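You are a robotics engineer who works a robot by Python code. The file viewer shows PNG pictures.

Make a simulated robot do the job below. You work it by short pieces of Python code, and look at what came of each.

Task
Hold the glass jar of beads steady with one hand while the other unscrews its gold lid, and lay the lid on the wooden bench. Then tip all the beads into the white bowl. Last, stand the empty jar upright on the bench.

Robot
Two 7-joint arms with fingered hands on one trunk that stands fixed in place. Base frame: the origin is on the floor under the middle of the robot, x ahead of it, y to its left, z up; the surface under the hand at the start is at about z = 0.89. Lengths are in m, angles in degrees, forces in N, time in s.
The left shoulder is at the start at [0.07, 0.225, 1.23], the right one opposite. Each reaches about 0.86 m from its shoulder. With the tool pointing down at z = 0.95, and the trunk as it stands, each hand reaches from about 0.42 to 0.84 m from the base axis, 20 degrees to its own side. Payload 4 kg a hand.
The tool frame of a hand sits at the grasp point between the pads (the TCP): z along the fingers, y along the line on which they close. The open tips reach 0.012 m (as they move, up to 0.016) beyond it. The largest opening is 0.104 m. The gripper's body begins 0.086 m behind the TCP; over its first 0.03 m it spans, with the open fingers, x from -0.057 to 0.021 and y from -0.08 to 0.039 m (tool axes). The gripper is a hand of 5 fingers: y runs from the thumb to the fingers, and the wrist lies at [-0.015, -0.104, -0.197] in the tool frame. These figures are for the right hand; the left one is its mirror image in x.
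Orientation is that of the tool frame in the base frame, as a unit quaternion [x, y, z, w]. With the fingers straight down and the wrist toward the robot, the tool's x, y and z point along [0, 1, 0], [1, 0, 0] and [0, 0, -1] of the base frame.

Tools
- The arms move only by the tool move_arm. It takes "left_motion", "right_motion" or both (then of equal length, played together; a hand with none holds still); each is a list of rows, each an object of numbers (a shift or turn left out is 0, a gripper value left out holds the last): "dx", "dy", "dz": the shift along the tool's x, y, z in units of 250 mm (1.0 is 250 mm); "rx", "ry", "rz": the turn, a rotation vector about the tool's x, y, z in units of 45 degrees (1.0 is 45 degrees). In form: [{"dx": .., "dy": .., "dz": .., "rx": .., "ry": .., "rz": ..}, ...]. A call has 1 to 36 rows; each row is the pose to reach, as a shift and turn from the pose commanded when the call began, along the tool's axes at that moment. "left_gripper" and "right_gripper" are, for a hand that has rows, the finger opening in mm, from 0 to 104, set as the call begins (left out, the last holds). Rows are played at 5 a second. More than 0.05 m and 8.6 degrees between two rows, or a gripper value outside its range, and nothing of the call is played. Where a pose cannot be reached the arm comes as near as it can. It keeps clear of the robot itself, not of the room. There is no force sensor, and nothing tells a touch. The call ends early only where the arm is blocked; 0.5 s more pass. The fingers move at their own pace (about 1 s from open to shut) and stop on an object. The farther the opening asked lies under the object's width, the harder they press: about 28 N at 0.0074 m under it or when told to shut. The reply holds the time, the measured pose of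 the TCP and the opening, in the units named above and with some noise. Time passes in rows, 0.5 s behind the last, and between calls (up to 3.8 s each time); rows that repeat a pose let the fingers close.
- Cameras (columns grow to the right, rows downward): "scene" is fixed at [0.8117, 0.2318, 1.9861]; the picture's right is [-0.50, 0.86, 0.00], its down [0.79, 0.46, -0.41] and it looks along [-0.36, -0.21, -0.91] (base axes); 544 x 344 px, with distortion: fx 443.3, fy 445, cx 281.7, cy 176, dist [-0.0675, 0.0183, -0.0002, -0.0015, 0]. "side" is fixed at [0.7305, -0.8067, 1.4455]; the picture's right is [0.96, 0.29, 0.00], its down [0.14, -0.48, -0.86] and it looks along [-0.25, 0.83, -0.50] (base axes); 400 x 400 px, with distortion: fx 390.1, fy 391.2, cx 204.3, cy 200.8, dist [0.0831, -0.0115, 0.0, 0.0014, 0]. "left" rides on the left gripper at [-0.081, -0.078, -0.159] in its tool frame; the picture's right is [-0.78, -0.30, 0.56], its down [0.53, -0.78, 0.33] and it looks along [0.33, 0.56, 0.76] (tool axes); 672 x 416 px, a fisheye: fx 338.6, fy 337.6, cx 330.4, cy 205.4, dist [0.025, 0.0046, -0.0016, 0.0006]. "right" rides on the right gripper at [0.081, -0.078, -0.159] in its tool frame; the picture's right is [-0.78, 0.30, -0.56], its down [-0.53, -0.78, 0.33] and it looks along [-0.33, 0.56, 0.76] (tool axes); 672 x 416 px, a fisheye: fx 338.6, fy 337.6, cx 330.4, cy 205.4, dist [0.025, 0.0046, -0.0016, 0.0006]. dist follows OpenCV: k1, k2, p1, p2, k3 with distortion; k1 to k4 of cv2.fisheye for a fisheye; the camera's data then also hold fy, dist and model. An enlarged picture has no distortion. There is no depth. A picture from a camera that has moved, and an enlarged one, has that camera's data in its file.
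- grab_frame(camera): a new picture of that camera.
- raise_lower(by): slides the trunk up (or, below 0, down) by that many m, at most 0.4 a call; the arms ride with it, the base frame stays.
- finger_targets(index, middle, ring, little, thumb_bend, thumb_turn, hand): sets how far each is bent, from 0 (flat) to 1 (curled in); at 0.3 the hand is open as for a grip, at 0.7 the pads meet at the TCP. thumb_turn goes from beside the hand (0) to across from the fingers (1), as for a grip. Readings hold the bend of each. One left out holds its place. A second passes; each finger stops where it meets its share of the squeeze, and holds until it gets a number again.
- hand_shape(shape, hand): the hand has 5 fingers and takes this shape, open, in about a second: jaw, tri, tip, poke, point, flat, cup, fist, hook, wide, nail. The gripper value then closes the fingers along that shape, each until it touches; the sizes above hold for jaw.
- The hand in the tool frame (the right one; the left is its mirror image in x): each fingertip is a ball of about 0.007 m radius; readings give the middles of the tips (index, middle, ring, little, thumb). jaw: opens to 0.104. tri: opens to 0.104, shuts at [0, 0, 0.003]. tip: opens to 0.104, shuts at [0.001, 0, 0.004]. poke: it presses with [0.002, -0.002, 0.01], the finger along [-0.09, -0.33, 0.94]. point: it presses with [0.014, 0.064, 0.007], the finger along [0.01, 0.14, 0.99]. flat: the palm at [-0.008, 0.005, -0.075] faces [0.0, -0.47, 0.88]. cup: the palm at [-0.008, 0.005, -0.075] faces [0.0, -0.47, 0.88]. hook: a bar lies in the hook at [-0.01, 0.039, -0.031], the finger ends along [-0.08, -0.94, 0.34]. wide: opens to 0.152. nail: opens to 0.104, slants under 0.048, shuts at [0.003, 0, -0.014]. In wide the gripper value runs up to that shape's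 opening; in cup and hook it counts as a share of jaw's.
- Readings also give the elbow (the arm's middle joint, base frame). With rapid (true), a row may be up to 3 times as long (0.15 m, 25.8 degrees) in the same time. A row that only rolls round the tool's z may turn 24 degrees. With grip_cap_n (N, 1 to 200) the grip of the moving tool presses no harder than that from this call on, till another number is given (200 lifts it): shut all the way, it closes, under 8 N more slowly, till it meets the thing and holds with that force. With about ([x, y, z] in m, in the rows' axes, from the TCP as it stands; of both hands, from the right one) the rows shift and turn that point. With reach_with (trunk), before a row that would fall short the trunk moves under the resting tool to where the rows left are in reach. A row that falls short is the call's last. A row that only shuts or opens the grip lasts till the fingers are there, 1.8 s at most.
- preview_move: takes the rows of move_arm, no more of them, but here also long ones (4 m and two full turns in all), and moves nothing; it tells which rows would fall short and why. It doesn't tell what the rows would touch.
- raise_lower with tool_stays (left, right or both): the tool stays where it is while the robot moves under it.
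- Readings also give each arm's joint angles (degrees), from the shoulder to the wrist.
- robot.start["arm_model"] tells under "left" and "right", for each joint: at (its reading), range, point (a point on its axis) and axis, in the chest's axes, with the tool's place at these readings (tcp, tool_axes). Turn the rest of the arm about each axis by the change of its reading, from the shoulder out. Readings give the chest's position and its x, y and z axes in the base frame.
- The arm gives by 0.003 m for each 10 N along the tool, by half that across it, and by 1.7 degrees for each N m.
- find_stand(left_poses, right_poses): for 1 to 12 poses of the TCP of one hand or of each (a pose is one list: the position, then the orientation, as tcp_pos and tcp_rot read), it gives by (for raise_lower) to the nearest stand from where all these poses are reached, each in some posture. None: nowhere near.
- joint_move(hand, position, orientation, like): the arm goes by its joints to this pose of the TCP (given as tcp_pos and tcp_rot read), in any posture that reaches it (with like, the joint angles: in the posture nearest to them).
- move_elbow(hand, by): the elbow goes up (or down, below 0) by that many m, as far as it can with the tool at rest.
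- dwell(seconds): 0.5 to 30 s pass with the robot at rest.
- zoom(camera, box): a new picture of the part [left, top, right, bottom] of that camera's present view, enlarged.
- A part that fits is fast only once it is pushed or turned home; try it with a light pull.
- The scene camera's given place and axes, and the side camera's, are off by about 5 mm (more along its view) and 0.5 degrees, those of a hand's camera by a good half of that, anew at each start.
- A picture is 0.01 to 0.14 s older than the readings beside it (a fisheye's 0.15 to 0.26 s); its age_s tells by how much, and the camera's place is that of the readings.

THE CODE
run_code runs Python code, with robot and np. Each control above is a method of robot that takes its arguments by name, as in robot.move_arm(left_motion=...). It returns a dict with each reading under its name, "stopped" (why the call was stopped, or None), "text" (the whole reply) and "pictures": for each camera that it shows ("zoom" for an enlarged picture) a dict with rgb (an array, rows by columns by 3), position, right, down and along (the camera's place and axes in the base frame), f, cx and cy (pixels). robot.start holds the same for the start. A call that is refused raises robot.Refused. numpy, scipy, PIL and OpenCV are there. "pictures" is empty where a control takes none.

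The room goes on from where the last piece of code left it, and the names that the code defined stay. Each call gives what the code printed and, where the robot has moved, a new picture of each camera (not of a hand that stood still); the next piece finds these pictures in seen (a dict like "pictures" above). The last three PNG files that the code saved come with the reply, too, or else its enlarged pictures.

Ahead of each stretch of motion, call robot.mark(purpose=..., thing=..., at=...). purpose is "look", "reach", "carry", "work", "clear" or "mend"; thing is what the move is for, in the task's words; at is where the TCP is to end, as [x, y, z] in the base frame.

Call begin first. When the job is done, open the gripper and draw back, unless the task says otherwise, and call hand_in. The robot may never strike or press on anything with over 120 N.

Request:
begin()

```text
The code runs in /workdir/runs/start0.
clock: 0.0
left_tcp_pos: [0.4983, 0.2002, 1.2728]
left_tcp_rot: [0.707, 0.707, 0.0, 0.0]
left_finger_gap: 0.1037
left_shape: jaw
left_bend: [0.3, 0.3, 0.3, 0.3, 0.3, 0.97]
left_fingertips: [[-0.0057, 0.058, 0.0024], [0.0114, 0.0589, 0.0034], [0.0278, 0.0598, -0.0007], [0.0433, 0.0568, -0.0189], [-0.0005, -0.0588, 0.0018]]
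left_joint angles: [93.7, 41.6, -46.8, 109.4, 71.6, -115.2, 54.3]
left_elbow: [0.3279, 0.434, 1.2598]
right_tcp_pos: [0.519, -0.2265, 1.2302]
right_tcp_rot: [0.706, 0.708, 0.0, 0.0]
right_finger_gap: 0.1035
right_shape: jaw
right_bend: [0.3, 0.3, 0.3, 0.3, 0.3, 0.97]
right_fingertips: [[0.006, 0.0582, 0.0034], [-0.0115, 0.0587, 0.004], [-0.0284, 0.0594, 0.0002], [-0.0436, 0.0572, -0.0193], [-0.0002, -0.0573, 0.0021]]
right_joint angles: [80.8, 41.9, -37.7, 110.6, 62.8, -115.2, 46.8]
right_elbow: [0.3264, -0.4362, 1.2043]
trunk travel left (down, up): [-0.725, 0.215]
chest position: [-0.0001, 0.0005, 1.2293]
chest axes: [[1.0, 0.0004, -0.0002], [-0.0004, 1.0, 0.0], [0.0002, 0.0, 1.0]]
at 0 s; pictures: scene, right, left, side
```

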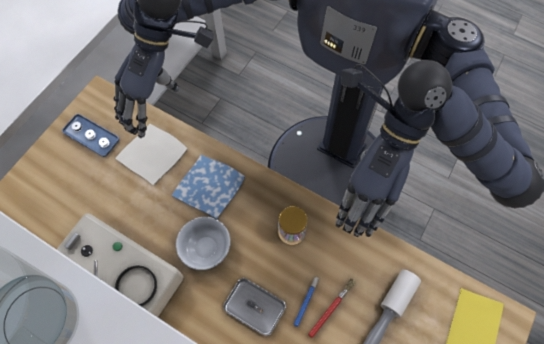

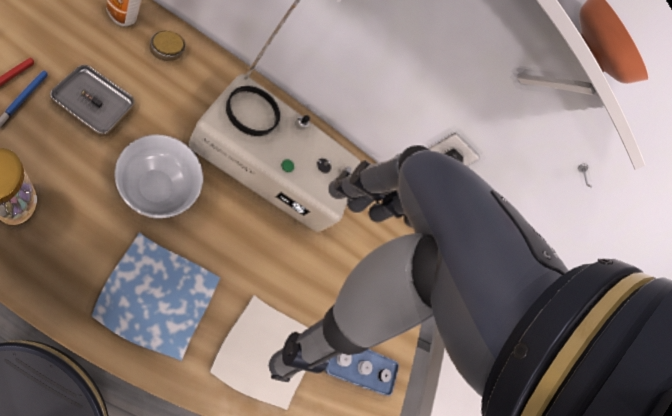

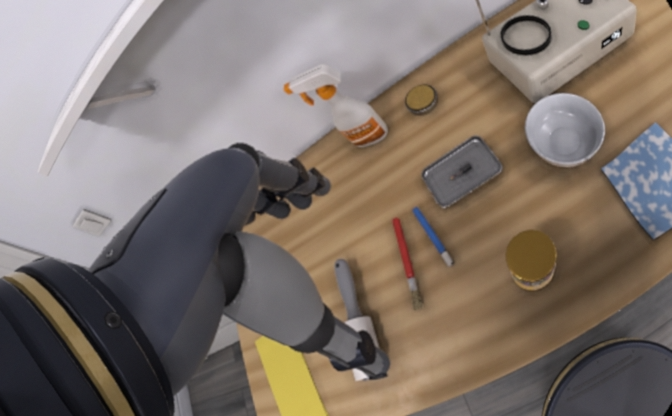

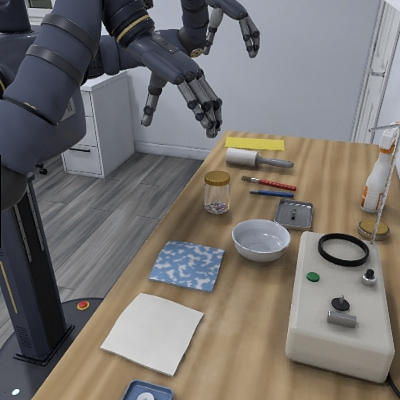

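```python
import numpy as np, cv2
from PIL import Image
print(robot.start.keys())
print(robot.start['arm_model'])
for k,v in robot.start['pictures'].items():
    print(k,{a:b for a,b in v.items() if a!='rgb'})
Z={}
Z['side_jar']=robot.zoom(camera='side',box=[180,160,250,230])['pictures']['zoom']
Z['scene_jar']=robot.zoom(camera='scene',box=[260,195,330,255])['pictures']['zoom']
Z['left_jar']=robot.zoom(camera='left',box=[485,215,580,305])['pictures']['zoom']
for k,v in Z.items():
    print(k,v['rgb'].shape,{a:b for a,b in v.items() if a!='rgb'})
    Image.fromarray(v['rgb']).save(k+'.png')
```

```text
dict_keys(['stopped', 'text', 'clock', 'left_tcp_pos', 'left_tcp_rot', 'left_finger_gap', 'left_shape', 'left_bend', 'left_fingertips', 'left_joint angles', 'left_elbow', 'right_tcp_pos', 'right_tcp_rot', 'right_finger_gap', 'right_shape', 'right_bend', 'right_fingertips', 'right_joint angles', 'right_elbow', 'trunk travel left (down, up)', 'chest position', 'chest axes', 'pictures', 'arm_model'])
{'left': {'at': [93.72, 41.64, -46.82, 109.42, 71.64, -115.17, 54.31], 'range': [[-66.0, 170.0], [-23.0, 147.0], [-147.0, 147.0], [2.0, 144.0], [-164.0, 164.0], [-115.0, 115.0], [-172.0, 172.0]], 'point': [[0.0698, 0.155, 0.0001], [0.0698, 0.225, 0.0001], [0.1436, 0.2908, 0.0049], [0.3246, 0.4334, 0.0304], [0.3581, 0.3694, 0.1013], [0.3931, 0.2145, 0.2399], [0.4262, 0.2145, 0.196]], 'axis': [[0.0, -1.0, 0.0], [-0.0651, 0.0, 0.9979], [-0.7457, -0.6645, -0.0486], [0.5012, -0.5113, -0.6981], [-0.166, 0.7349, -0.6575], [-0.6482, -0.5838, -0.4888], [-0.6019, -0.0002, 0.7985]], 'slides': [False, False, False, False, False, False, False], 'tcp': [0.4976, 0.1995, 0.0427], 'tool_axes': [[-0.0005, 1.0, 0.0], [1.0, 0.0005, 0.0002], [0.0002, 0.0, -1.0]]}, 'right': {'at': [80.77, 41.91, -37.66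, 110.57, 62.76, -115.17, 46.83], 'range': [[-66.0, 170.0], [-23.0, 147.0], [-147.0, 147.0], [2.0, 144.0], [-164.0, 164.0], [-115.0, 115.0], [-172.0, 172.0]], 'point': [[0.0698, -0.155, 0.0001], [0.0698, -0.225, 0.0001], [0.1425, -0.2911, -0.0117], [0.3228, -0.4363, -0.025], [0.3638, -0.3801, 0.0485], [0.414, -0.2409, 0.1986], [0.4471, -0.2409, 0.1547]], 'axis': [[0.0, -1.0, 0.0], [-0.1603, 0.0, -0.9871], [0.7346, -0.668, -0.1193], [-0.424, -0.5891, 0.6879], [0.2378, 0.6604, 0.7122], [0.5829, -0.6836, 0.4393], [0.6021, 0.0004, -0.7984]], 'slides': [False, False, False, False, False, False, False], 'tcp': [0.5185, -0.2259, 0.0014], 'tool_axes': [[-0.0009, 1.0, -0.0002], [1.0, 0.0009, 0.0004], [0.0004, -0.0002, -1.0]]}}
scene {'position': array([0.8117, 0.2318, 1.9861]), 'right': array([-0.5029,  0.8644,  0.    ]), 'down': array([ 0.7872,  0.4579, -0.4131]), 'along': array([-0.3571, -0.2077, -0.9107]), 'f': 443.3, 'cx': 281.7, 'cy': 176.0, 'fy': 445.0, 'dist': array([-0.0675,  0.0183, -0.0002, -0.0015,  0.    ]), 'model': 'radial', 'age_s': 0.049}
right {'position': array([ 0.4415, -0.1443,  1.3889]), 'right': array([ 0.2976, -0.7753,  0.5571]), 'down': array([-0.7761, -0.5363, -0.3318]), 'along': array([ 0.5561, -0.3337, -0.7612]), 'f': 338.6, 'cx': 330.4, 'cy': 205.4, 'fy': 337.6, 'dist': array([ 0.025 ,  0.0046, -0.0016,  0.0006]), 'model': 'fisheye', 'age_s': 0.204}
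left {'position': array([0.4197, 0.1181, 1.4317]), 'right': array([-0.2955, -0.7763, -0.5568]), 'down': array([-0.7772,  0.5343, -0.3326]), 'along': array([ 0.5556,  0.3344, -0.7612]), 'f': 338.6, 'cx': 330.4, 'cy': 205.4, 'fy': 337.6, 'dist': array([ 0.025 ,  0.0046, -0.0016,  0.0006]), 'model': 'fisheye', 'age_s': 0.195}
side {'position': array([ 0.7305, -0.8067,  1.4455]), 'right': array([0.9584, 0.2853, 0.    ]), 'down': array([ 0.1432, -0.4811, -0.8649]), 'along': array([-0.2468,  0.829 , -0.5019]), 'f': 390.1, 'cx': 204.3, 'cy': 200.8, 'fy': 391.2, 'dist': array([ 0.0831, -0.0115,  0.    ,  0.0014,  0.    ]), 'model': 'radial', 'age_s': 0.04}
side_jar (400, 400, 3) {'position': array([ 0.7305, -0.8067,  1.4455]), 'right': array([0.9584, 0.2853, 0.    ]), 'down': array([ 0.1432, -0.4811, -0.8649]), 'along': array([-0.2468,  0.829 , -0.5019]), 'f': 2231.0, 'cx': 138.9, 'cy': 233.0, 'age_s': 0.04}
scene_jar (346, 544, 3) {'position': array([0.8117, 0.2318, 1.9861]), 'right': array([-0.5029,  0.8644,  0.    ]), 'down': array([ 0.7872,  0.4579, -0.4131]), 'along': array([-0.3571, -0.2077, -0.9107]), 'f': 2551.4, 'cx': 195.0, 'cy': -108.9, 'age_s': 0.049}
left_jar (672, 672, 3) {'position': array([0.4197, 0.1181, 1.4317]), 'right': array([-0.2955, -0.7763, -0.5568]), 'down': array([-0.7772,  0.5343, -0.3326]), 'along': array([ 0.5556,  0.3344, -0.7612]), 'f': 1557.1, 'cx': -760.5, 'cy': 25.6, 'age_s': 0.195}
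at 0 s; pictures: side_jar.png, scene_jar.png, left_jar.png
```

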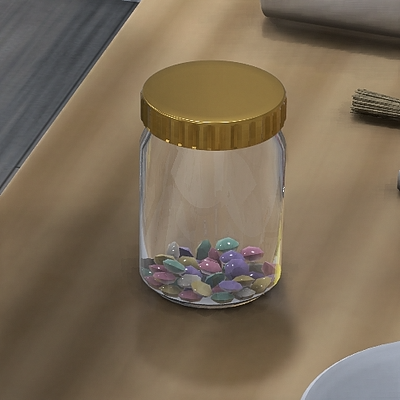

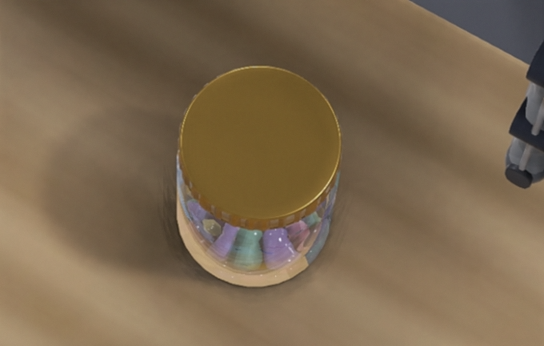

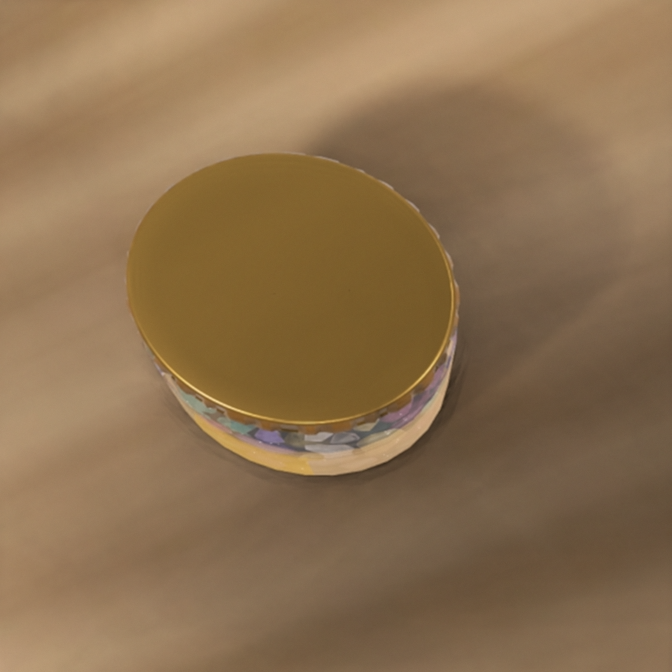

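```python
from scipy.spatial.transform import Rotation as Rot
from scipy.optimize import least_squares
def ray(c,u,v):
    fx=c['f']; fy=c.get('fy',fx)
    m=c.get('model',None)
    K=np.array([[fx,0,c['cx']],[0,fy,c['cy']],[0,0,1.]])
    p=np.array([[[u,v]]],float)
    if m=='fisheye': x,y=cv2.fisheye.undistortPoints(p,K,np.array(c['dist'],float))[0,0]
    elif m=='radial': x,y=cv2.undistortPoints(p,K,np.array(c['dist'],float))[0,0]
    else: x,y=(u-c['cx'])/fx,(v-c['cy'])/fy
    d=np.array(c['right'])*x+np.array(c['down'])*y+np.array(c['along'])
    return np.array(c['position'],float),d/np.linalg.norm(d)
def proj(c,P):
    P=np.atleast_2d(P)-np.array(c['position'])
    q=np.stack([P@np.array(c['right']),P@np.array(c['down']),P@np.array(c['along'])],1)
    fx=c['f']; fy=c.get('fy',fx); m=c.get('model',None)
    K=np.array([[fx,0,c['cx']],[0,fy,c['cy']],[0,0,1.]])
    if m=='fisheye':
        return cv2.fisheye.projectPoints(q[None].copy(),np.zeros(3),np.zeros(3),K,np.array(c['dist'],float))[0][0]
    if m=='radial':
        return cv2.projectPoints(q,np.zeros(3),np.zeros(3),K,np.array(c['dist'],float))[0][:,0]
    return np.stack([fx*q[:,0]/q[:,2]+c['cx'],fy*q[:,1]/q[:,2]+c['cy']],1)
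def tri(rs):
    A=np.zeros((3,3));b=np.zeros(3)
    for o,d in rs:
        M=np.eye(3)-np.outer(d,d);A+=M;b+=M@o
    p=np.linalg.solve(A,b)
    return p,[np.linalg.norm(np.cross(p-o,d)) for o,d in rs]
def onz(c,u,v,z):
    o,d=ray(c,u,v);return o+d*(z-o[2])/d[2]
print(tri([ray(Z['side_jar'],213,91),ray(Z['scene_jar'],260,143),ray(Z['left_jar'],290,287)]))
Z['right_jar']=robot.zoom(camera='right',box=[0,135,90,235])['pictures']['zoom']
Z['side_bowl']=robot.zoom(camera='side',box=[222,200,302,280])['pictures']['zoom']
Z['scene_bowl']=robot.zoom(camera='scene',box=[160,210,250,280])['pictures']['zoom']
Z['right_bowl']=robot.zoom(camera='right',box=[105,122,215,232])['pictures']['zoom']
Z['left_bowl']=robot.zoom(camera='left',box=[510,80,620,185])['pictures']['zoom']
for k in ['side_bowl','scene_bowl','right_bowl']:
    Image.fromarray(Z[k]['rgb']).save(k+'.png')
```

```text
(array([0.50329119, 0.08255937, 0.9878464 ]), [np.float64(0.0021004893973320692), np.float64(0.0025068808078509454), np.float64(0.001583649642161837)])
at 0 s; pictures: side_bowl.png, scene_bowl.png, right_bowl.png
```

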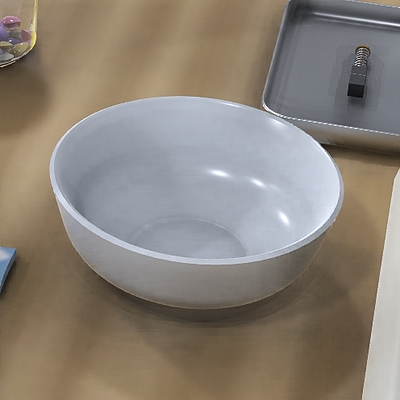

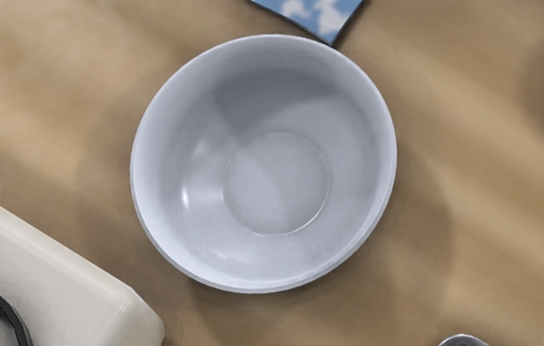

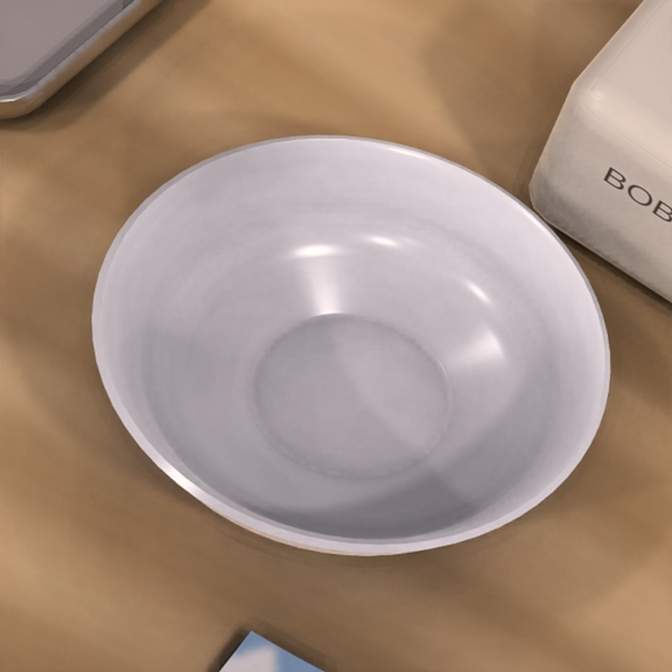

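```python
def circ(cx,cy,z,r,n=360):
    a=np.linspace(0,2*np.pi,n);return np.stack([cx+r*np.cos(a),cy+r*np.sin(a),np.full(n,z)],1)
def fitcirc(obs,x0,zfix=None):
    def res(x):
        out=[]
        z=x[2] if zfix is None else zfix
        for k,pts in obs.items():
            c=Z[k]
            for u,v in pts:
                p=onz(c,u,v,z)
                out.append(np.hypot(p[0]-x[0],p[1]-x[1])-x[3])
        return np.array(out)
    s=least_squares(res,x0);return s.x,np.round(s.fun*1000,1)
bowl_obs={'side_bowl':[(50,165),(343,190),(180,96),(200,264),(100,238),(290,250),(100,110),(280,118)],
'scene_bowl':[(131,175),(397,155),(275,35),(255,293),(170,80),(345,260),(180,268),(360,68)],
'right_bowl':[(92,320),(610,370),(330,135),(370,555),(165,185),(540,218),(170,475),(540,497)]}
print(fitcirc(bowl_obs,[0.6,-0.1,0.94,0.07]))
lid_obs={'side_jar':[(141,92),(286,91),(213,61),(213,122)],
'scene_jar':[(180,143),(340,143),(260,66),(258,220)],
'left_jar':[(127,268),(455,300),(275,153),(310,422)]}
print(fitcirc(lid_obs,[0.5,0.08,0.99,0.03]))
for k in lid_obs:
    print(k,fitcirc({k:lid_obs[k]},[0.5,0.08,0.99,0.03],0.988))
for k in bowl_obs:
    print(k,fitcirc({k:bowl_obs[k]},[0.6,-0.1,0.94,0.07],0.94))
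S=robot.start['pictures']
# table corners via paper
print(tri([ray(S['scene'],153,184),ray(S['side'],204,314),ray(S['right'],255,296)]))
print(tri([ray(S['scene'],116,158),ray(S['side'],173,375)]))
print(tri([ray(S['scene'],217,217),ray(S['side'],224,250),ray(S['right'],139,234)]))
Image.fromarray(Z['right_jar']['rgb']).save('a.png')
Image.fromarray(Z['left_bowl']['rgb']).save('b.png')
```

```text
(array([ 0.64793427, -0.08142479,  0.93978139,  0.0648365 ]), array([ 1.2, -1.3,  0.9, -0.8,  1.1, -2. ,  1.6, -0.5,  3.7, -1.7, -1.3,
        3.1,  1.4,  0.8,  3.4, -2.4,  0.5, -1.8, -2.1,  1.1, -1. , -2.7,
        0.6, -1.7]))
(array([0.50387043, 0.08299254, 0.98843884, 0.03265044]), array([ 3. , -1.9, -1. , -1.5, -0.3,  0.9, -1. ,  2.2, -0.2,  0.2,  1.2,
       -1.7]))
side_jar (array([0.50121095, 0.08344756, 2.10241041, 0.03230831]), array([ 1.,  1., -1., -1.]))
scene_jar (array([0.5048234 , 0.08423023, 0.9942966 , 0.03309277]), array([-0.2, -0.2,  0.2,  0.2]))
left_jar (array([0.50507767, 0.08191903, 0.98998366, 0.0325117 ]), array([ 0.1,  0.1, -0.1, -0.1]))
side_bowl (array([ 0.64629086, -0.08135686,  0.94657197,  0.06480385]), array([-0.4,  0.3,  0.1, -0.1,  0.6, -0.5,  0. , -0. ]))
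scene_bowl (array([ 0.65094055, -0.08239734,  0.94      ,  0.06559533]), array([ 0.2,  0. , -0. ,  0.2, -0. ,  0. , -0.4, -0. ]))
right_bowl (array([ 0.64600621, -0.08111566,  0.90563159,  0.06380651]), array([ 0.2,  0.3,  0. ,  0.7, -0.2,  0.1, -0.3, -0.9]))
(array([ 0.57863261, -0.30048426,  0.89564072]), [np.float64(0.003512464889997808), np.float64(0.0005791910966390742), np.float64(0.0036021768255641872)])
(array([ 0.56940933, -0.43838862,  0.90062495]), [np.float64(0.00028989512790683213), np.float64(0.0002898951279067317)])
(array([ 0.56877884, -0.10165398,  0.89662514]), [np.float64(0.0016798523953816), np.float64(0.0009971080525938967), np.float64(0.0020014399514438957)])
at 0 s; pictures: a.png, b.png
```

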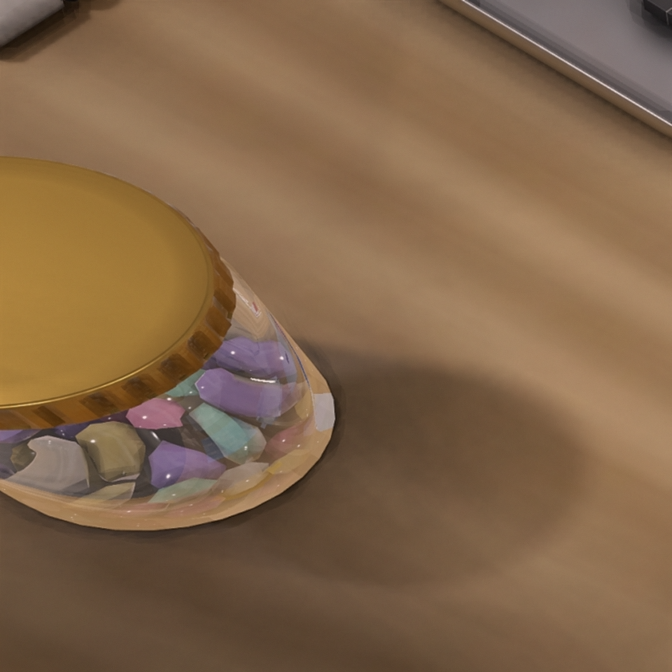

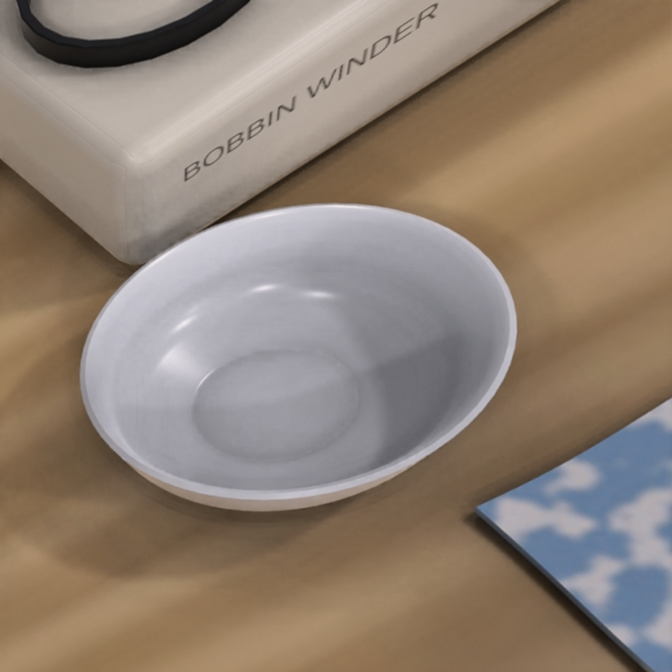

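```python
def ortho(c,z=0.893,x0=0.3,x1=1.0,y0=-0.55,y1=0.6,s=1000):
    xs=np.arange(x1,x0,-1/s);ys=np.arange(y1,y0,-1/s)
    X,Y=np.meshgrid(xs,ys,indexing='ij')
    uv=proj(c,np.stack([X.ravel(),Y.ravel(),np.full(X.size,z)],1)).reshape(X.shape+(2,)).astype(np.float32)
    im=cv2.remap(c['rgb'],uv[...,0],uv[...,1],cv2.INTER_CUBIC).copy()
    for x in np.arange(np.ceil(x0*10)/10,x1,0.1):
        r=int((x1-x)*s);cv2.line(im,(0,r),(im.shape[1],r),(0,255,0),1);cv2.putText(im,'%.1f'%x,(2,r-2),0,0.5,(255,0,0),1)
    for y in np.arange(np.ceil(y0*10)/10,y1,0.1):
        q=int((y1-y)*s);cv2.line(im,(q,0),(q,im.shape[0]),(0,255,0),1);cv2.putText(im,'%.1f'%y,(q+2,14),0,0.5,(255,0,0),1)
    return im
Image.fromarray(ortho(S['scene'])).save('a.png')
Image.fromarray(ortho(S['left'])).save('b.png')
c=Z['side_jar'];im=cv2.resize(c['rgb'],None,fx=2,fy=2,interpolation=cv2.INTER_CUBIC)
for z,r in [(0.988,0.0327),(0.974,0.0327),(0.96,0.033),(0.90,0.033),(0.893,0.028)]:
    uv=proj(c,circ(0.5012,0.0834,z,r))*2
    cv2.polylines(im,[uv.astype(np.int32)],True,(255,0,0),1)
Image.fromarray(im).save('c.png')
```

```text
at 0 s; pictures: a.png, b.png, c.png
```

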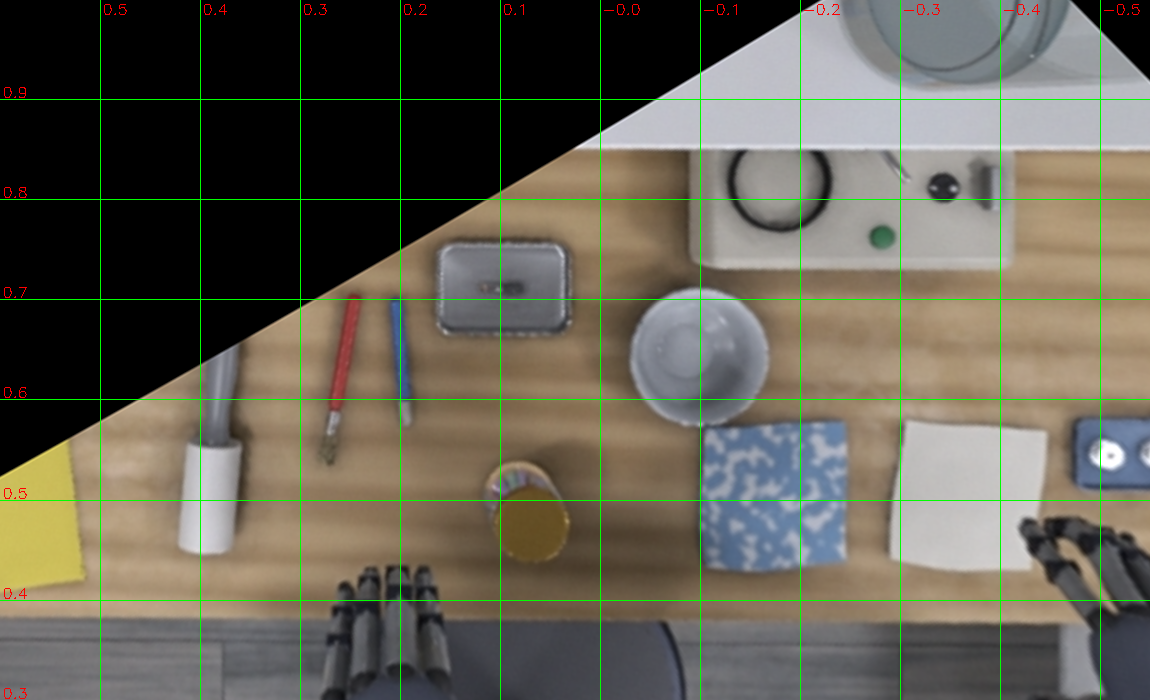

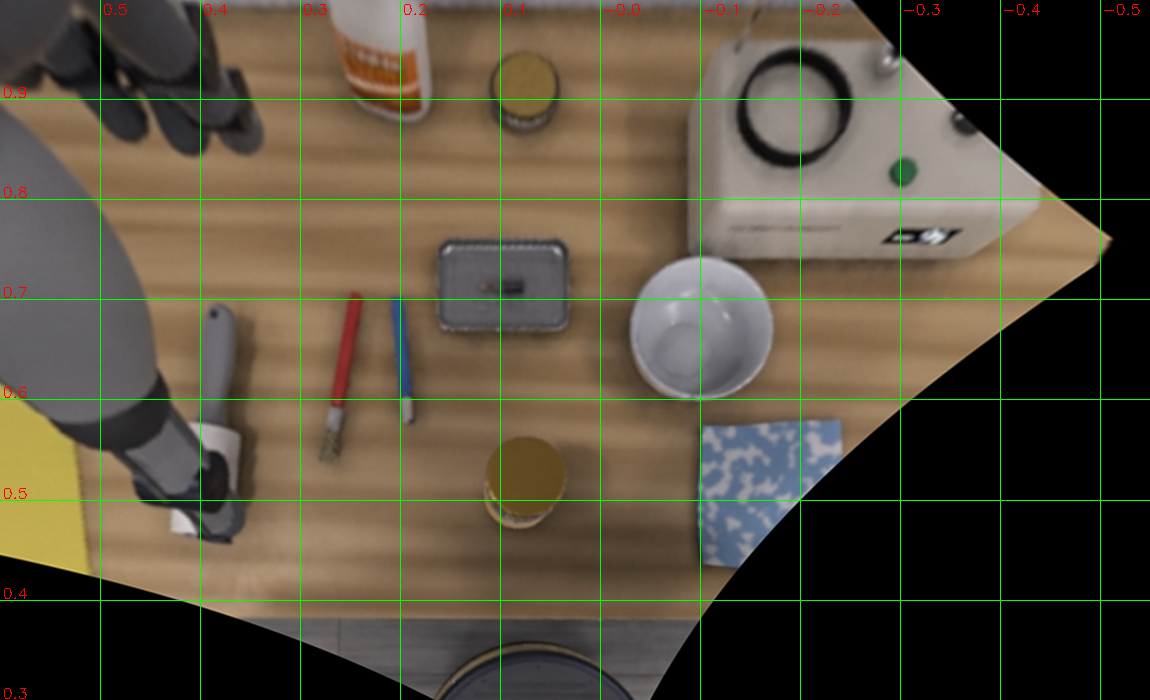

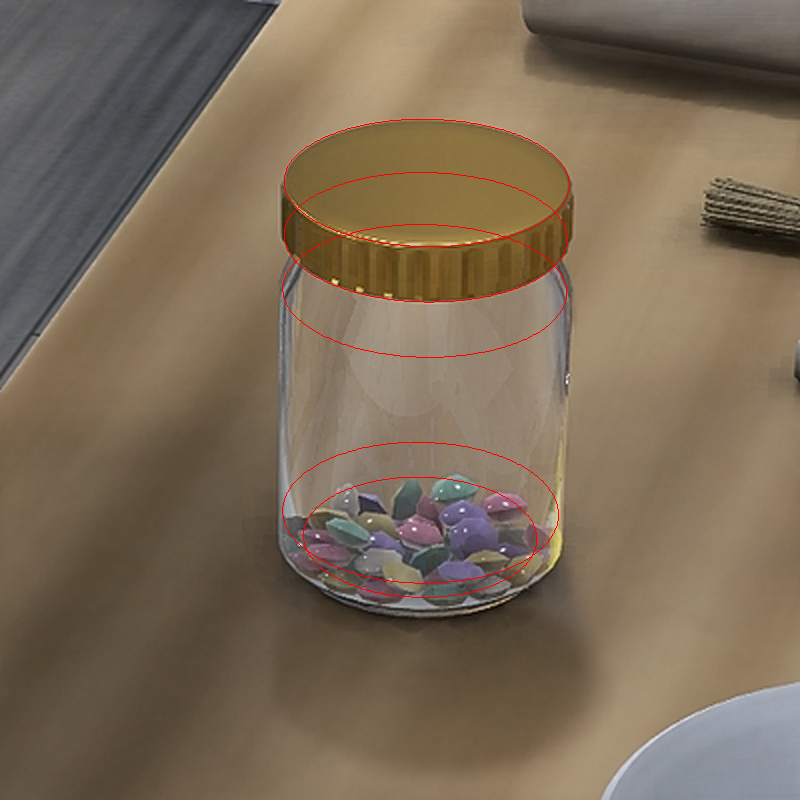

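```python
AM=robot.start['arm_model']
CH=np.array(robot.start['chest position'])
def fk(hand,q,ch=None,full=False):
    ch=CH if ch is None else ch
    m=AM[hand];R=np.eye(3);t=np.zeros(3);pts=[]
    for i in range(7):
        a=np.array(m['axis'][i]);a=a/np.linalg.norm(a);p=np.array(m['point'][i])
        pts.append(R@p+t+ch)
        Ri=Rot.from_rotvec(a*np.radians(q[i]-m['at'][i])).as_matrix()
        t=R@(p-Ri@p)+t;R=R@Ri
    P=R@np.array(m['tcp'])+t+ch;Rt=R@np.array(m['tool_axes']).T
    return (P,Rt,np.array(pts)) if full else (P,Rt)
def ik(hand,P,R,q0,ch=None,w=0.002):
    m=AM[hand];lo=np.array(m['range'])[:,0]+1;hi=np.array(m['range'])[:,1]-1
    q0=np.clip(np.array(q0,float),lo+0.01,hi-0.01);mid=(lo+hi)/2;half=(hi-lo)/2
    def res(q):
        p,r=fk(hand,q,ch)
        return np.concatenate([(p-P)*100,Rot.from_matrix(r@R.T).as_rotvec()*20,w*(q-q0),0.15*((q-mid)/half)**4])
    s=least_squares(res,q0,bounds=(lo,hi));p,r=fk(hand,s.x,ch)
    return s.x,np.linalg.norm(p-P),np.degrees(Rot.from_matrix(r@R.T).magnitude())
def Rz(d): return Rot.from_euler('z',d,degrees=True).as_matrix()
def Rdown(psi): return Rz(psi)@np.array([[0,1,0],[1,0,0],[0,0,-1.]]).T
def RsideL(head,tilt):
    t=np.radians(tilt)
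    z=np.array([np.cos(t),0,-np.sin(t)]);y=np.array([0,1.,0]);x=np.cross(y,z)
    return Rz(head)@np.stack([x,y,z],1)
J=np.array([0.504,0.083])
np.set_printoptions(precision=3,suppress=True,linewidth=160)
for dz in [0,0.1]:
    ch=CH+[0,0,dz];print('trunk',dz)
    q=AM['right']['at']
    for psi in list(range(0,200,20)):
        q,e,a=ik('right',np.r_[J,0.989],Rdown(psi),q,ch)
        print(psi,np.round(q),round(e,4),round(a,1),fk('right',q,ch,True)[2][3])
    for head in [-30,-45,-60,-75,-90]:
        q,e,a=ik('left',np.r_[J,0.945],RsideL(head,20),[20,20,-20,90,0,0,0],ch)
        print('L',head,np.round(q),round(e,4),round(a,1),fk('left',q,ch,True)[2][3],fk('left',q,ch,True)[2][5])
```

```text
trunk 0
0 [ 73.   6. -80. 100.  37. -99.  85.] 0.0 0.0 [ 0.386 -0.238  1.136]
20 [ 77.  12. -84. 103.  44. -83.  70.] 0.0 0.0 [ 0.388 -0.275  1.157]
40 [ 77.  17. -83. 102.  52. -69.  48.] 0.0 0.0 [ 0.384 -0.301  1.161]
60 [ 76.  19. -81.  98.  66. -61.  20.] 0.0 0.0 [ 0.38  -0.312  1.158]
80 [ 74.  18. -77.  91.  82. -62. -11.] 0.0 0.0 [ 0.38  -0.306  1.148]
100 [ 74.  14. -74.  81.  94. -70. -39.] 0.0 0.0 [ 0.383 -0.284  1.143]
120 [ 75.   8. -74.  69. 104. -80. -63.] 0.0 0.0 [ 0.39  -0.251  1.151]
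140 [ 79.   1. -78.  56. 111. -91. -85.] 0.0 0.0 [ 0.395 -0.211  1.172]
160 [  84.   -7.  -86.   43.  117. -101. -107.] 0.0 0.0 [ 0.393 -0.163  1.195]
180 [  87.  -17.  -94.   29.  119. -111. -130.] 0.0001 0.0 [ 0.38  -0.111  1.21 ]
L -30 [-18. -14. -19. 122. -47. -38. 105.] 0.0 0.0 [-0.01   0.138  0.921] [0.287 0.088 0.998]
L -45 [-16. -11. -10. 125.  -7. -35.  71.] 0.0 0.0 [-0.003  0.16   0.914] [0.295 0.144 0.998]
L -60 [-11.   2.  -7. 123.  22. -40.  57.] 0.0 0.0 [0.025 0.232 0.902] [0.318 0.196 0.998]
L -75 [ -4.  19. -11. 118.  46. -38.  51.] 0.0 0.0 [0.069 0.332 0.917] [0.354 0.24  0.998]
L -90 [  5.  29. -15. 109.  75. -41.  32.] 0.0 0.0 [0.114 0.382 0.942] [0.4   0.273 0.998]
trunk 0.1
0 [ 57.   6. -80.  95.  21. -93.  80.] 0.0 0.0 [ 0.35  -0.237  1.154]
20 [ 61.  12. -82.  98.  28. -78.  65.] 0.0 0.0 [ 0.356 -0.272  1.171]
40 [ 63.  16. -83.  97.  39. -64.  45.] 0.0 0.0 [ 0.358 -0.297  1.184]
60 [ 64.  18. -83.  93.  56. -55.  17.] 0.0 0.0 [ 0.359 -0.307  1.193]
80 [ 64.  16. -79.  86.  75. -55. -17.] 0.0 0.0 [ 0.36  -0.299  1.19 ]
100 [ 63.  12. -75.  75.  89. -64. -46.] 0.0 0.0 [ 0.364 -0.275  1.188]
120 [ 66.   6. -75.  63.  98. -75. -71.] 0.0 0.0 [ 0.373 -0.24   1.198]
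140 [ 70.  -2. -78.  49. 104. -87. -93.] 0.0 0.0 [ 0.38  -0.196  1.218]
160 [  74.  -11.  -85.   33.  108.  -97. -116.] 0.0 0.0 [ 0.377 -0.14   1.241]
180 [  75.  -22.  -90.   17.  104. -106. -139.] 0.0023 0.7 [ 0.358 -0.082  1.253]
L -30 [-21. -22.  -7. 106. -60. -15. 116.] 0.0001 0.0 [-0.021  0.1    1.038] [0.287 0.088 0.998]
L -45 [-19. -13.  -4. 108.   8. -17.  55.] 0.0 0.0 [-0.014  0.148  1.019] [0.295 0.144 0.998]
L -60 [-13.   5.  -9. 107.  33. -21.  46.] 0.0 0.0 [0.012 0.25  1.005] [0.318 0.196 0.998]
L -75 [ -3.  27. -24. 101.  60. -16.  40.] 0.0 0.0 [0.074 0.371 1.032] [0.354 0.24  0.998]
L -90 [  1.  17.  -9.  93.  83. -45.   6.] 0.0 0.0 [0.092 0.318 1.013] [0.4   0.273 0.998]
at 0 s; pictures: none, as the robot has not moved
```

```python
B=np.array([0.648,-0.081]);BZ=0.940;BR=0.065;TZ=0.890
def seg(a,b,r,n=4): return [(np.array(a)+(np.array(b)-np.array(a))*t,r) for t in np.linspace(0,1,n)]
HL=[]
HL+=seg((0,-0.041,0.006),(0,-0.056,-0.03),0.010)+seg((0,-0.056,-0.03),(-0.003,-0.052,-0.09),0.016)
for x in (-0.008,0.011,0.028,0.045):
    HL+=seg((x,0.041,0.004),(x,0.058,-0.03),0.009)+seg((x,0.058,-0.03),(x,0.03,-0.085),0.011)
for x in (-0.008,0.044):
    for y in (-0.066,0.025): HL+=[(np.array([x,y,-0.10]),0.016)]
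HL+=seg((0.015,-0.05,-0.125),(0.015,-0.104,-0.197),0.045)
HL+=[(np.array([-0.081,-0.078,-0.159]),0.03)]
HLp=np.array([p for p,r in HL]);HLr=np.array([r for p,r in HL])
def bowl_d(P):
    rr=np.hypot(P[:,0]-B[0],P[:,1]-B[1])
    prof=np.array([[0,0.895],[0.026,0.895],[0.04,0.903],[0.052,0.914],[0.060,0.927],[0.065,0.940]])
    pp=np.concatenate([np.linspace(prof[i],prof[i+1],8) for i in range(5)])
    return np.min(np.hypot(rr[:,None]-pp[None,:,0],P[:,2][:,None]-pp[None,:,1]),1)
JAR=np.concatenate([circ(0,0,z,r,36) for z,r in [(0,0.03),(0.006,0.034),(0.02,0.034),(0.035,0.034),(0.05,0.034),(0.06,0.034),(0.072,0.034),(0.082,0.030),(0.096,0.030)]])
def pourpose(R0,g,delta,phi,al,lip):
    # g: TCP relative to the jar's bottom centre (world axes at grasp)
    d=np.array([np.cos(np.radians(phi)),np.sin(np.radians(phi)),0]);ax=np.cross([0,0,1],d)
    Rt=Rot.from_rotvec(ax*np.radians(al)).as_matrix()
    base=lip-Rt@(d*0.030+[0,0,0.096])
    Rj=Rt@Rz(delta)
    return base+Rj@g,Rj@R0,base,Rj
R0=RsideL(-70,20);g=np.array([0,0,0.055])+Rz(-70)@[0.005,0,0]
for delta in [-15,0,15]:
  for rel in [-60,-45,-30]:
    phi=-70+delta+rel
    d=np.array([np.cos(np.radians(phi)),np.sin(np.radians(phi)),0])
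    q=[0,15,-10,115,45,-35,50]
    for al in [0,45,90,110,125,140]:
        lipz=np.interp(al,[0,45,90,110,125,140],[1.06,1.02,0.965,0.955,0.95,0.95])
        lip=np.r_[B,lipz]-d*0.02
        P,R,base,Rj=pourpose(R0,g,delta,phi,al,lip)
        q,e,a=ik('left',P,R,q)
        H=P+HLp@R.T;Jp=base+JAR@Rj.T
        if al>=90: print(delta,rel,al,np.round(q),round(e,4),round(a,1),'hand-bowl %.3f jar-bowl %.3f hand-table %.3f'%((bowl_d(H)-HLr).min(),bowl_d(Jp).min(),(H[:,2]-HLr).min()-TZ),'elb',fk('left',q,None,True)[2][3])
```

```text
-15 -60 90 [ 38.  12. -46.  75.  21.   3.   3.] 0.0 0.0 hand-bowl 0.003 jar-bowl 0.021 hand-table 0.052 elb [0.282 0.281 0.982]
-15 -60 110 [ 37.  12. -47.  74.  12.  10.  -8.] 0.0 0.0 hand-bowl 0.004 jar-bowl 0.026 hand-table 0.024 elb [0.276 0.279 0.977]
-15 -60 125 [ 36.  12. -48.  74.   6.  15. -17.] 0.0 0.0 hand-bowl 0.006 jar-bowl 0.030 hand-table -0.004 elb [0.272 0.278 0.974]
-15 -60 140 [ 36.  12. -49.  73.   1.  20. -26.] 0.0 0.0 hand-bowl 0.013 jar-bowl 0.037 hand-table -0.025 elb [0.271 0.278 0.973]
-15 -45 90 [ 36.   8. -43.  87. -11. -31.  25.] 0.0 0.0 hand-bowl 0.009 jar-bowl 0.021 hand-table 0.058 elb [0.274 0.259 0.972]
-15 -45 110 [ 34.   7. -47.  87. -29. -29.  23.] 0.0 0.0 hand-bowl 0.014 jar-bowl 0.026 hand-table 0.058 elb [0.267 0.253 0.966]
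-15 -45 125 [ 34.   7. -51.  86. -44. -28.  23.] 0.0 0.0 hand-bowl 0.018 jar-bowl 0.030 hand-table 0.026 elb [0.264 0.251 0.963]
-15 -45 140 [ 35.   8. -55.  85. -58. -29.  24.] 0.0 0.0 hand-bowl 0.022 jar-bowl 0.037 hand-table -0.002 elb [0.266 0.253 0.965]
-15 -30 90 [ 49.   8. -57.  88. -10. -64.  38.] 0.0 0.0 hand-bowl 0.016 jar-bowl 0.021 hand-table 0.065 elb [0.323 0.255 1.02 ]
-15 -30 110 [ 52.   5. -67.  85. -21. -69.  34.] 0.0 0.0 hand-bowl 0.020 jar-bowl 0.026 hand-table 0.070 elb [0.334 0.238 1.031]
-15 -30 125 [ 53.   3. -74.  81. -29. -73.  29.] 0.0 0.0 hand-bowl 0.025 jar-bowl 0.030 hand-table 0.054 elb [0.338 0.222 1.036]
-15 -30 140 [ 54.  -0. -80.  77. -36. -75.  24.] 0.0 0.0 hand-bowl 0.032 jar-bowl 0.037 hand-table 0.021 elb [0.339 0.204 1.039]
0 -60 90 [ 26.   0. -31.  83. -38. -10.  40.] 0.0 0.0 hand-bowl 0.003 jar-bowl 0.021 hand-table 0.052 elb [0.227 0.217 0.939]
0 -60 110 [ 22.  -4. -26.  81. -50.   1.  26.] 0.0 0.0 hand-bowl 0.004 jar-bowl 0.026 hand-table 0.024 elb [0.209 0.191 0.932]
0 -60 125 [ 20.  -7. -24.  80. -51.   8.  10.] 0.0 0.0 hand-bowl 0.006 jar-bowl 0.030 hand-table -0.004 elb [0.199 0.178 0.929]
0 -60 140 [ 20.  -7. -25.  79. -49.  13.  -7.] 0.0 0.0 hand-bowl 0.013 jar-bowl 0.037 hand-table -0.025 elb [0.198 0.179 0.928]
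0 -45 90 [ 39.   8. -53.  89. -32. -51.  49.] 0.0 0.0 hand-bowl 0.009 jar-bowl 0.021 hand-table 0.058 elb [0.284 0.254 0.98 ]
0 -45 110 [ 42.   7. -62.  87. -42. -54.  43.] 0.0 0.0 hand-bowl 0.014 jar-bowl 0.026 hand-table 0.058 elb [0.296 0.25  0.989]
0 -45 125 [ 44.   7. -68.  84. -48. -57.  38.] 0.0 0.0 hand-bowl 0.018 jar-bowl 0.030 hand-table 0.026 elb [0.304 0.245 0.997]
0 -45 140 [ 46.   6. -74.  81. -54. -58.  31.] 0.0 0.0 hand-bowl 0.022 jar-bowl 0.037 hand-table -0.002 elb [0.311 0.239 1.003]
0 -30 90 [ 49.   2. -59.  86. -20. -80.  47.] 0.0 0.0 hand-bowl 0.016 jar-bowl 0.021 hand-table 0.065 elb [0.325 0.221 1.02 ]
0 -30 110 [ 53.  -2. -69.  78. -27. -85.  40.] 0.0 0.0 hand-bowl 0.020 jar-bowl 0.026 hand-table 0.070 elb [0.337 0.194 1.038]
0 -30 125 [ 55.  -6. -75.  71. -31. -87.  33.] 0.0 0.0 hand-bowl 0.025 jar-bowl 0.030 hand-table 0.054 elb [0.34  0.17  1.047]
0 -30 140 [ 56. -10. -80.  63. -36. -88.  26.] 0.0 0.0 hand-bowl 0.032 jar-bowl 0.037 hand-table 0.021 elb [0.337 0.146 1.051]
15 -60 90 [ 34.   8. -54.  85. -60. -43.  75.] 0.0 0.0 hand-bowl 0.003 jar-bowl 0.021 hand-table 0.052 elb [0.263 0.255 0.963]
15 -60 110 [ 37.   9. -61.  83. -68. -45.  68.] 0.0 0.0 hand-bowl 0.004 jar-bowl 0.026 hand-table 0.024 elb [0.275 0.261 0.973]
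15 -60 125 [ 39.  10. -66.  81. -73. -45.  60.] 0.0 0.0 hand-bowl 0.006 jar-bowl 0.030 hand-table -0.004 elb [0.284 0.263 0.981]
15 -60 140 [ 42.  10. -71.  79. -76. -45.  52.] 0.0 0.0 hand-bowl 0.013 jar-bowl 0.037 hand-table -0.025 elb [0.293 0.264 0.988]
15 -45 90 [ 41.   3. -59.  87. -41. -70.  57.] 0.0 0.0 hand-bowl 0.009 jar-bowl 0.021 hand-table 0.058 elb [0.293 0.223 0.986]
15 -45 110 [ 45.   1. -67.  81. -46. -74.  47.] 0.0 0.0 hand-bowl 0.014 jar-bowl 0.026 hand-table 0.058 elb [0.307 0.211 1.   ]
15 -45 125 [ 47.  -1. -72.  76. -49. -75.  40.] 0.0 0.0 hand-bowl 0.018 jar-bowl 0.030 hand-table 0.026 elb [0.314 0.2   1.009]
15 -45 140 [ 49.  -3. -77.  72. -52. -76.  31.] 0.0 0.0 hand-bowl 0.022 jar-bowl 0.037 hand-table -0.002 elb [0.319 0.187 1.015]
15 -30 90 [ 49.  -6. -59.  79. -30. -93.  53.] 0.0 0.0 hand-bowl 0.016 jar-bowl 0.021 hand-table 0.065 elb [0.322 0.174 1.022]
15 -30 110 [ 54. -11. -67.  66. -32. -96.  45.] 0.0 0.0 hand-bowl 0.020 jar-bowl 0.026 hand-table 0.070 elb [0.333 0.142 1.048]
15 -30 125 [ 57. -17. -74.  55. -32. -97.  38.] 0.0 0.0 hand-bowl 0.025 jar-bowl 0.030 hand-table 0.054 elb [0.334 0.112 1.067]
15 -30 140 [ 63. -22. -89.  43. -22. -98.  35.] 0.0013 0.4 hand-bowl 0.032 jar-bowl 0.037 hand-table 0.021 elb [0.337 0.083 1.096]
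at 0 s; pictures: none, as the robot has not moved
```

```python
from scipy.spatial.transform import Slerp
CMD={h:(np.array(robot.start[h+'_tcp_pos']),Rot.from_quat(robot.start[h+'_tcp_rot']).as_matrix()) for h in ('left','right')}
LAST=robot.start
def rows(hand,poses):
    P0,R0_=CMD[hand];out=[]
    for P,R in poses:
        d=R0_.T@(P-P0)/0.25;r=np.degrees(Rot.from_matrix(R0_.T@R).as_rotvec())/45
        out.append(dict(dx=float(d[0]),dy=float(d[1]),dz=float(d[2]),rx=float(r[0]),ry=float(r[1]),rz=float(r[2])))
    return out
def steps(hand,poses):
    pr=CMD[hand];mx=0;ma=0
    for p in poses:
        mx=max(mx,np.linalg.norm(p[0]-pr[0]));ma=max(ma,np.degrees(Rot.from_matrix(pr[1].T@p[1]).magnitude()));pr=p
    return round(mx,4),round(ma,1)
def ease(n,k=0.3):
    t=np.linspace(0,1,n+1)[1:];v=1/(1-k)
    return np.where(t<k,v*t*t/(2*k),np.where(t>1-k,1-v*(1-t)**2/(2*k),v*(t-k/2)))
def bez(pts,t):
    pts=[np.array(p,float) for p in pts]
    while len(pts)>1: pts=[a+(b-a)*t for a,b in zip(pts[:-1],pts[1:])]
    return pts[0]
def slerp(Ra,Rb,t): return Ra@Rot.from_rotvec(Rot.from_matrix(Ra.T@Rb).as_rotvec()*t).as_matrix()
def path(start,P,R,n,via=(),k=0.3):
    return [(bez([start[0],*via,P],t),slerp(start[1],R,t)) for t in ease(n,k)]
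def show(r):
    for h in ('left','right'):
        P=np.array(r[h+'_tcp_pos']);R=Rot.from_quat(r[h+'_tcp_rot']).as_matrix()
        print(h,'pos',P,'err mm',np.round((P-CMD[h][0])*1000,1),'rot err',np.round(np.degrees(Rot.from_matrix(R@CMD[h][1].T).as_rotvec()),1),'gap',r[h+'_finger_gap'],'q',r[h+'_joint angles'],'elbow',r[h+'_elbow'])
        print('   tips',r[h+'_fingertips'],'bend',r[h+'_bend'])
    print('stopped',r['stopped'],'clock',r['clock'],'chest',r['chest position'])
def move(left=None,right=None,**kw):
    global LAST
    a=dict(kw)
    if left: a['left_motion']=rows('left',left)
    if right: a['right_motion']=rows('right',right)
    r=robot.move_arm(**a);LAST=r
    if left: CMD['left']=left[-1]
    if right: CMD['right']=right[-1]
    show(r)
    if r['stopped']: print(r['text'])
    return r
def preview(left=None,right=None):
    a={}
    if left: a['left_motion']=rows('left',left);print('L steps',steps('left',left))
    if right: a['right_motion']=rows('right',right);print('R steps',steps('right',right))
    print(robot.preview_move(**a)['text'])
HRp=HLp*[-1,1,1]
def hh(pl,pr):
    A=pl[0]+HLp@pl[1].T;Bq=pr[0]+HRp@pr[1].T
    D=np.linalg.norm(A[:,None]-Bq[None],axis=2)-HLr[:,None]-HLr[None]
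    i,j=np.unravel_index(D.argmin(),D.shape);return round(D.min(),3),int(i),int(j)
HEAD=-70;TILT=20
RL=RsideL(HEAD,TILT);fL=Rz(HEAD)@[1,0,0]
PLg=np.r_[J,0.945]+0.005*fL
PLpre=PLg-0.075*fL+[0,0,0.025]
L1=path(CMD['left'],PLpre,RL,14,via=[PLpre-0.06*fL+[0,0,0.06]])
R1=path(CMD['right'],np.array([0.504,0.02,1.07]),Rdown(-10),14)
print([hh(a,b) for a,b in zip(L1,R1)])
preview(L1,R1)
print([ (psi,hh((PLg,RL),(np.r_[J,0.989],Rdown(psi)))) for psi in range(-20,181,20)])
```

```text
[(np.float64(0.208), 48, 48), (np.float64(0.204), 48, 48), (np.float64(0.198), 48, 48), (np.float64(0.191), 48, 48), (np.float64(0.183), 48, 48), (np.float64(0.177), 48, 48), (np.float64(0.171), 48, 48), (np.float64(0.164), 48, 48), (np.float64(0.158), 48, 48), (np.float64(0.15), 48, 48), (np.float64(0.143), 48, 48), (np.float64(0.137), 0, 0), (np.float64(0.126), 0, 0), (np.float64(0.122), 0, 0)]
L steps (np.float64(0.0406), np.float64(7.4))
R steps (np.float64(0.03), np.float64(1.0))
every row is in reach
left fingertips at the last pose, as now bent (base frame): [[0.536, 0.163, 0.974], [0.535, 0.168, 0.958], [0.533, 0.178, 0.943], [0.522, 0.198, 0.936], [0.425, 0.126, 0.969]]
right fingertips at the last pose, as now bent (base frame): [[0.562, 0.016, 1.068], [0.56, -0.001, 1.067], [0.557, -0.017, 1.071], [0.553, -0.032, 1.09], [0.446, 0.031, 1.069]]
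[(-20, (np.float64(0.008), 5, 0)), (0, (np.float64(0.008), 4, 0)), (20, (np.float64(0.011), 10, 8)), (40, (np.float64(0.006), 13, 8)), (60, (np.float64(0.007), 13, 16)), (80, (np.float64(0.003), 13, 24)), (100, (np.float64(-0.003), 13, 32)), (120, (np.float64(-0.008), 14, 32)), (140, (np.float64(-0.001), 15, 32)), (160, (np.float64(0.011), 5, 8)), (180, (np.float64(0.009), 6, 32))]
at 0 s; pictures: scene, side
```

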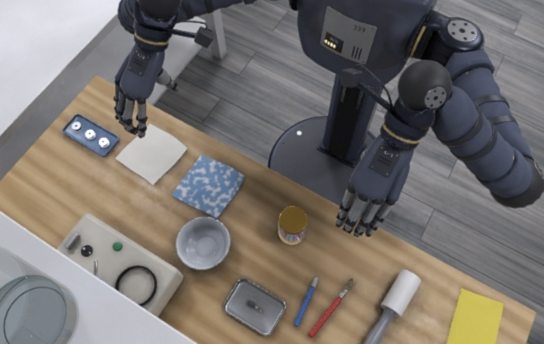

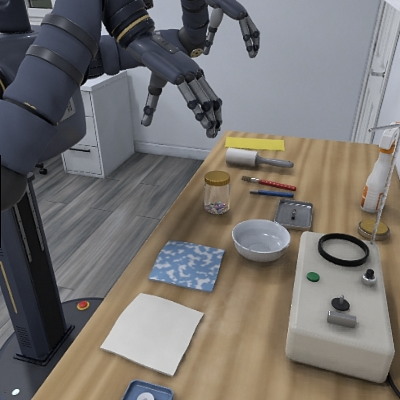

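```python
# better little finger in the model
HL=[]
HL+=seg((0,-0.041,0.006),(0,-0.056,-0.03),0.009)+seg((0,-0.056,-0.03),(-0.003,-0.052,-0.09),0.016)
for x,dz in ((-0.008,0),(0.011,0),(0.028,-0.004),(0.044,-0.018)):
    HL+=seg((x,0.041,0.006+dz),(x,0.058,-0.03+dz/2),0.008)+seg((x,0.058,-0.03+dz/2),(x,0.03,-0.085),0.010)
for x in (-0.008,0.044):
    for y in (-0.066,0.025): HL+=[(np.array([x,y,-0.10]),0.016)]
HL+=seg((0.015,-0.05,-0.125),(0.015,-0.104,-0.197),0.045)
HL+=[(np.array([-0.081,-0.078,-0.159]),0.03)]
HLp=np.array([p for p,r in HL]);HLr=np.array([r for p,r in HL]);HRp=HLp*[-1,1,1]
TILT=16
RL=RsideL(HEAD,TILT)
PLg=np.r_[J,0.942]+0.005*fL
print([ (psi,float(hh((PLg,RL),(np.r_[J,0.989],Rdown(psi)))[0])) for psi in range(-20,181,20)])
print('lowest',((PLg+HLp@RL.T)[:,2]-HLr).min())
PLpre=PLg-0.075*fL+[0,0,0.022]
L1=path(CMD['left'],PLpre,RL,15,via=[PLpre-0.06*fL+[0,0,0.06]])
R1=path(CMD['right'],np.array([0.504,0.03,1.06]),Rdown(-10),15)
print(steps('left',L1),min(hh(a,b)[0] for a,b in zip(L1,R1)))
robot.mark(purpose='reach',thing='glass jar of beads',at=[float(v) for v in PLg])
r=move(L1,R1,left_gripper=104,right_gripper=86)
```

```text
[(-20, 0.014), (0, 0.013), (20, 0.015), (40, 0.012), (60, 0.013), (80, 0.011), (100, 0.01), (120, 0.011), (140, 0.015), (160, 0.014), (180, 0.014)]
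lowest 0.895012133648518
(np.float64(0.0389), np.float64(7.3)) 0.114
left pos [0.48  0.148 0.963] err mm [-0.2 -0.4 -0.7] rot err [-0.   0.1  0.1] gap 0.1037 q [-5.0, 53.3, -25.5, 122.4, 4.9, -13.6, 119.7] elbow [0.0688, 0.4836, 1.0313]
   tips [[-0.0057, 0.058, 0.0024], [0.0114, 0.0589, 0.0034], [0.0278, 0.0598, -0.0007], [0.0433, 0.0568, -0.0189], [-0.0005, -0.0588, 0.0018]] bend [0.3, 0.3, 0.3, 0.3, 0.3, 0.97]
right pos [0.504 0.031 1.06 ] err mm [-0.3  1.   0.5] rot err [-0.2  0.   0.2] gap 0.0864 q [89.7, 12.3, -85.7, 105.7, 54.3, -101.4, 98.0] elbow [0.3976, -0.2753, 1.2363]
   tips [[0.0059, 0.0502, 0.003], [-0.0117, 0.05, 0.0046], [-0.0272, 0.0509, -0.0001], [-0.0433, 0.0513, -0.0168], [0.0008, -0.0513, 0.003]] bend [0.37, 0.37, 0.37, 0.38, 0.37, 0.98]
stopped None clock 3.5 chest [-0.0003, -0.0001, 1.2348]
at 3 s; pictures: scene, right, left, side
```

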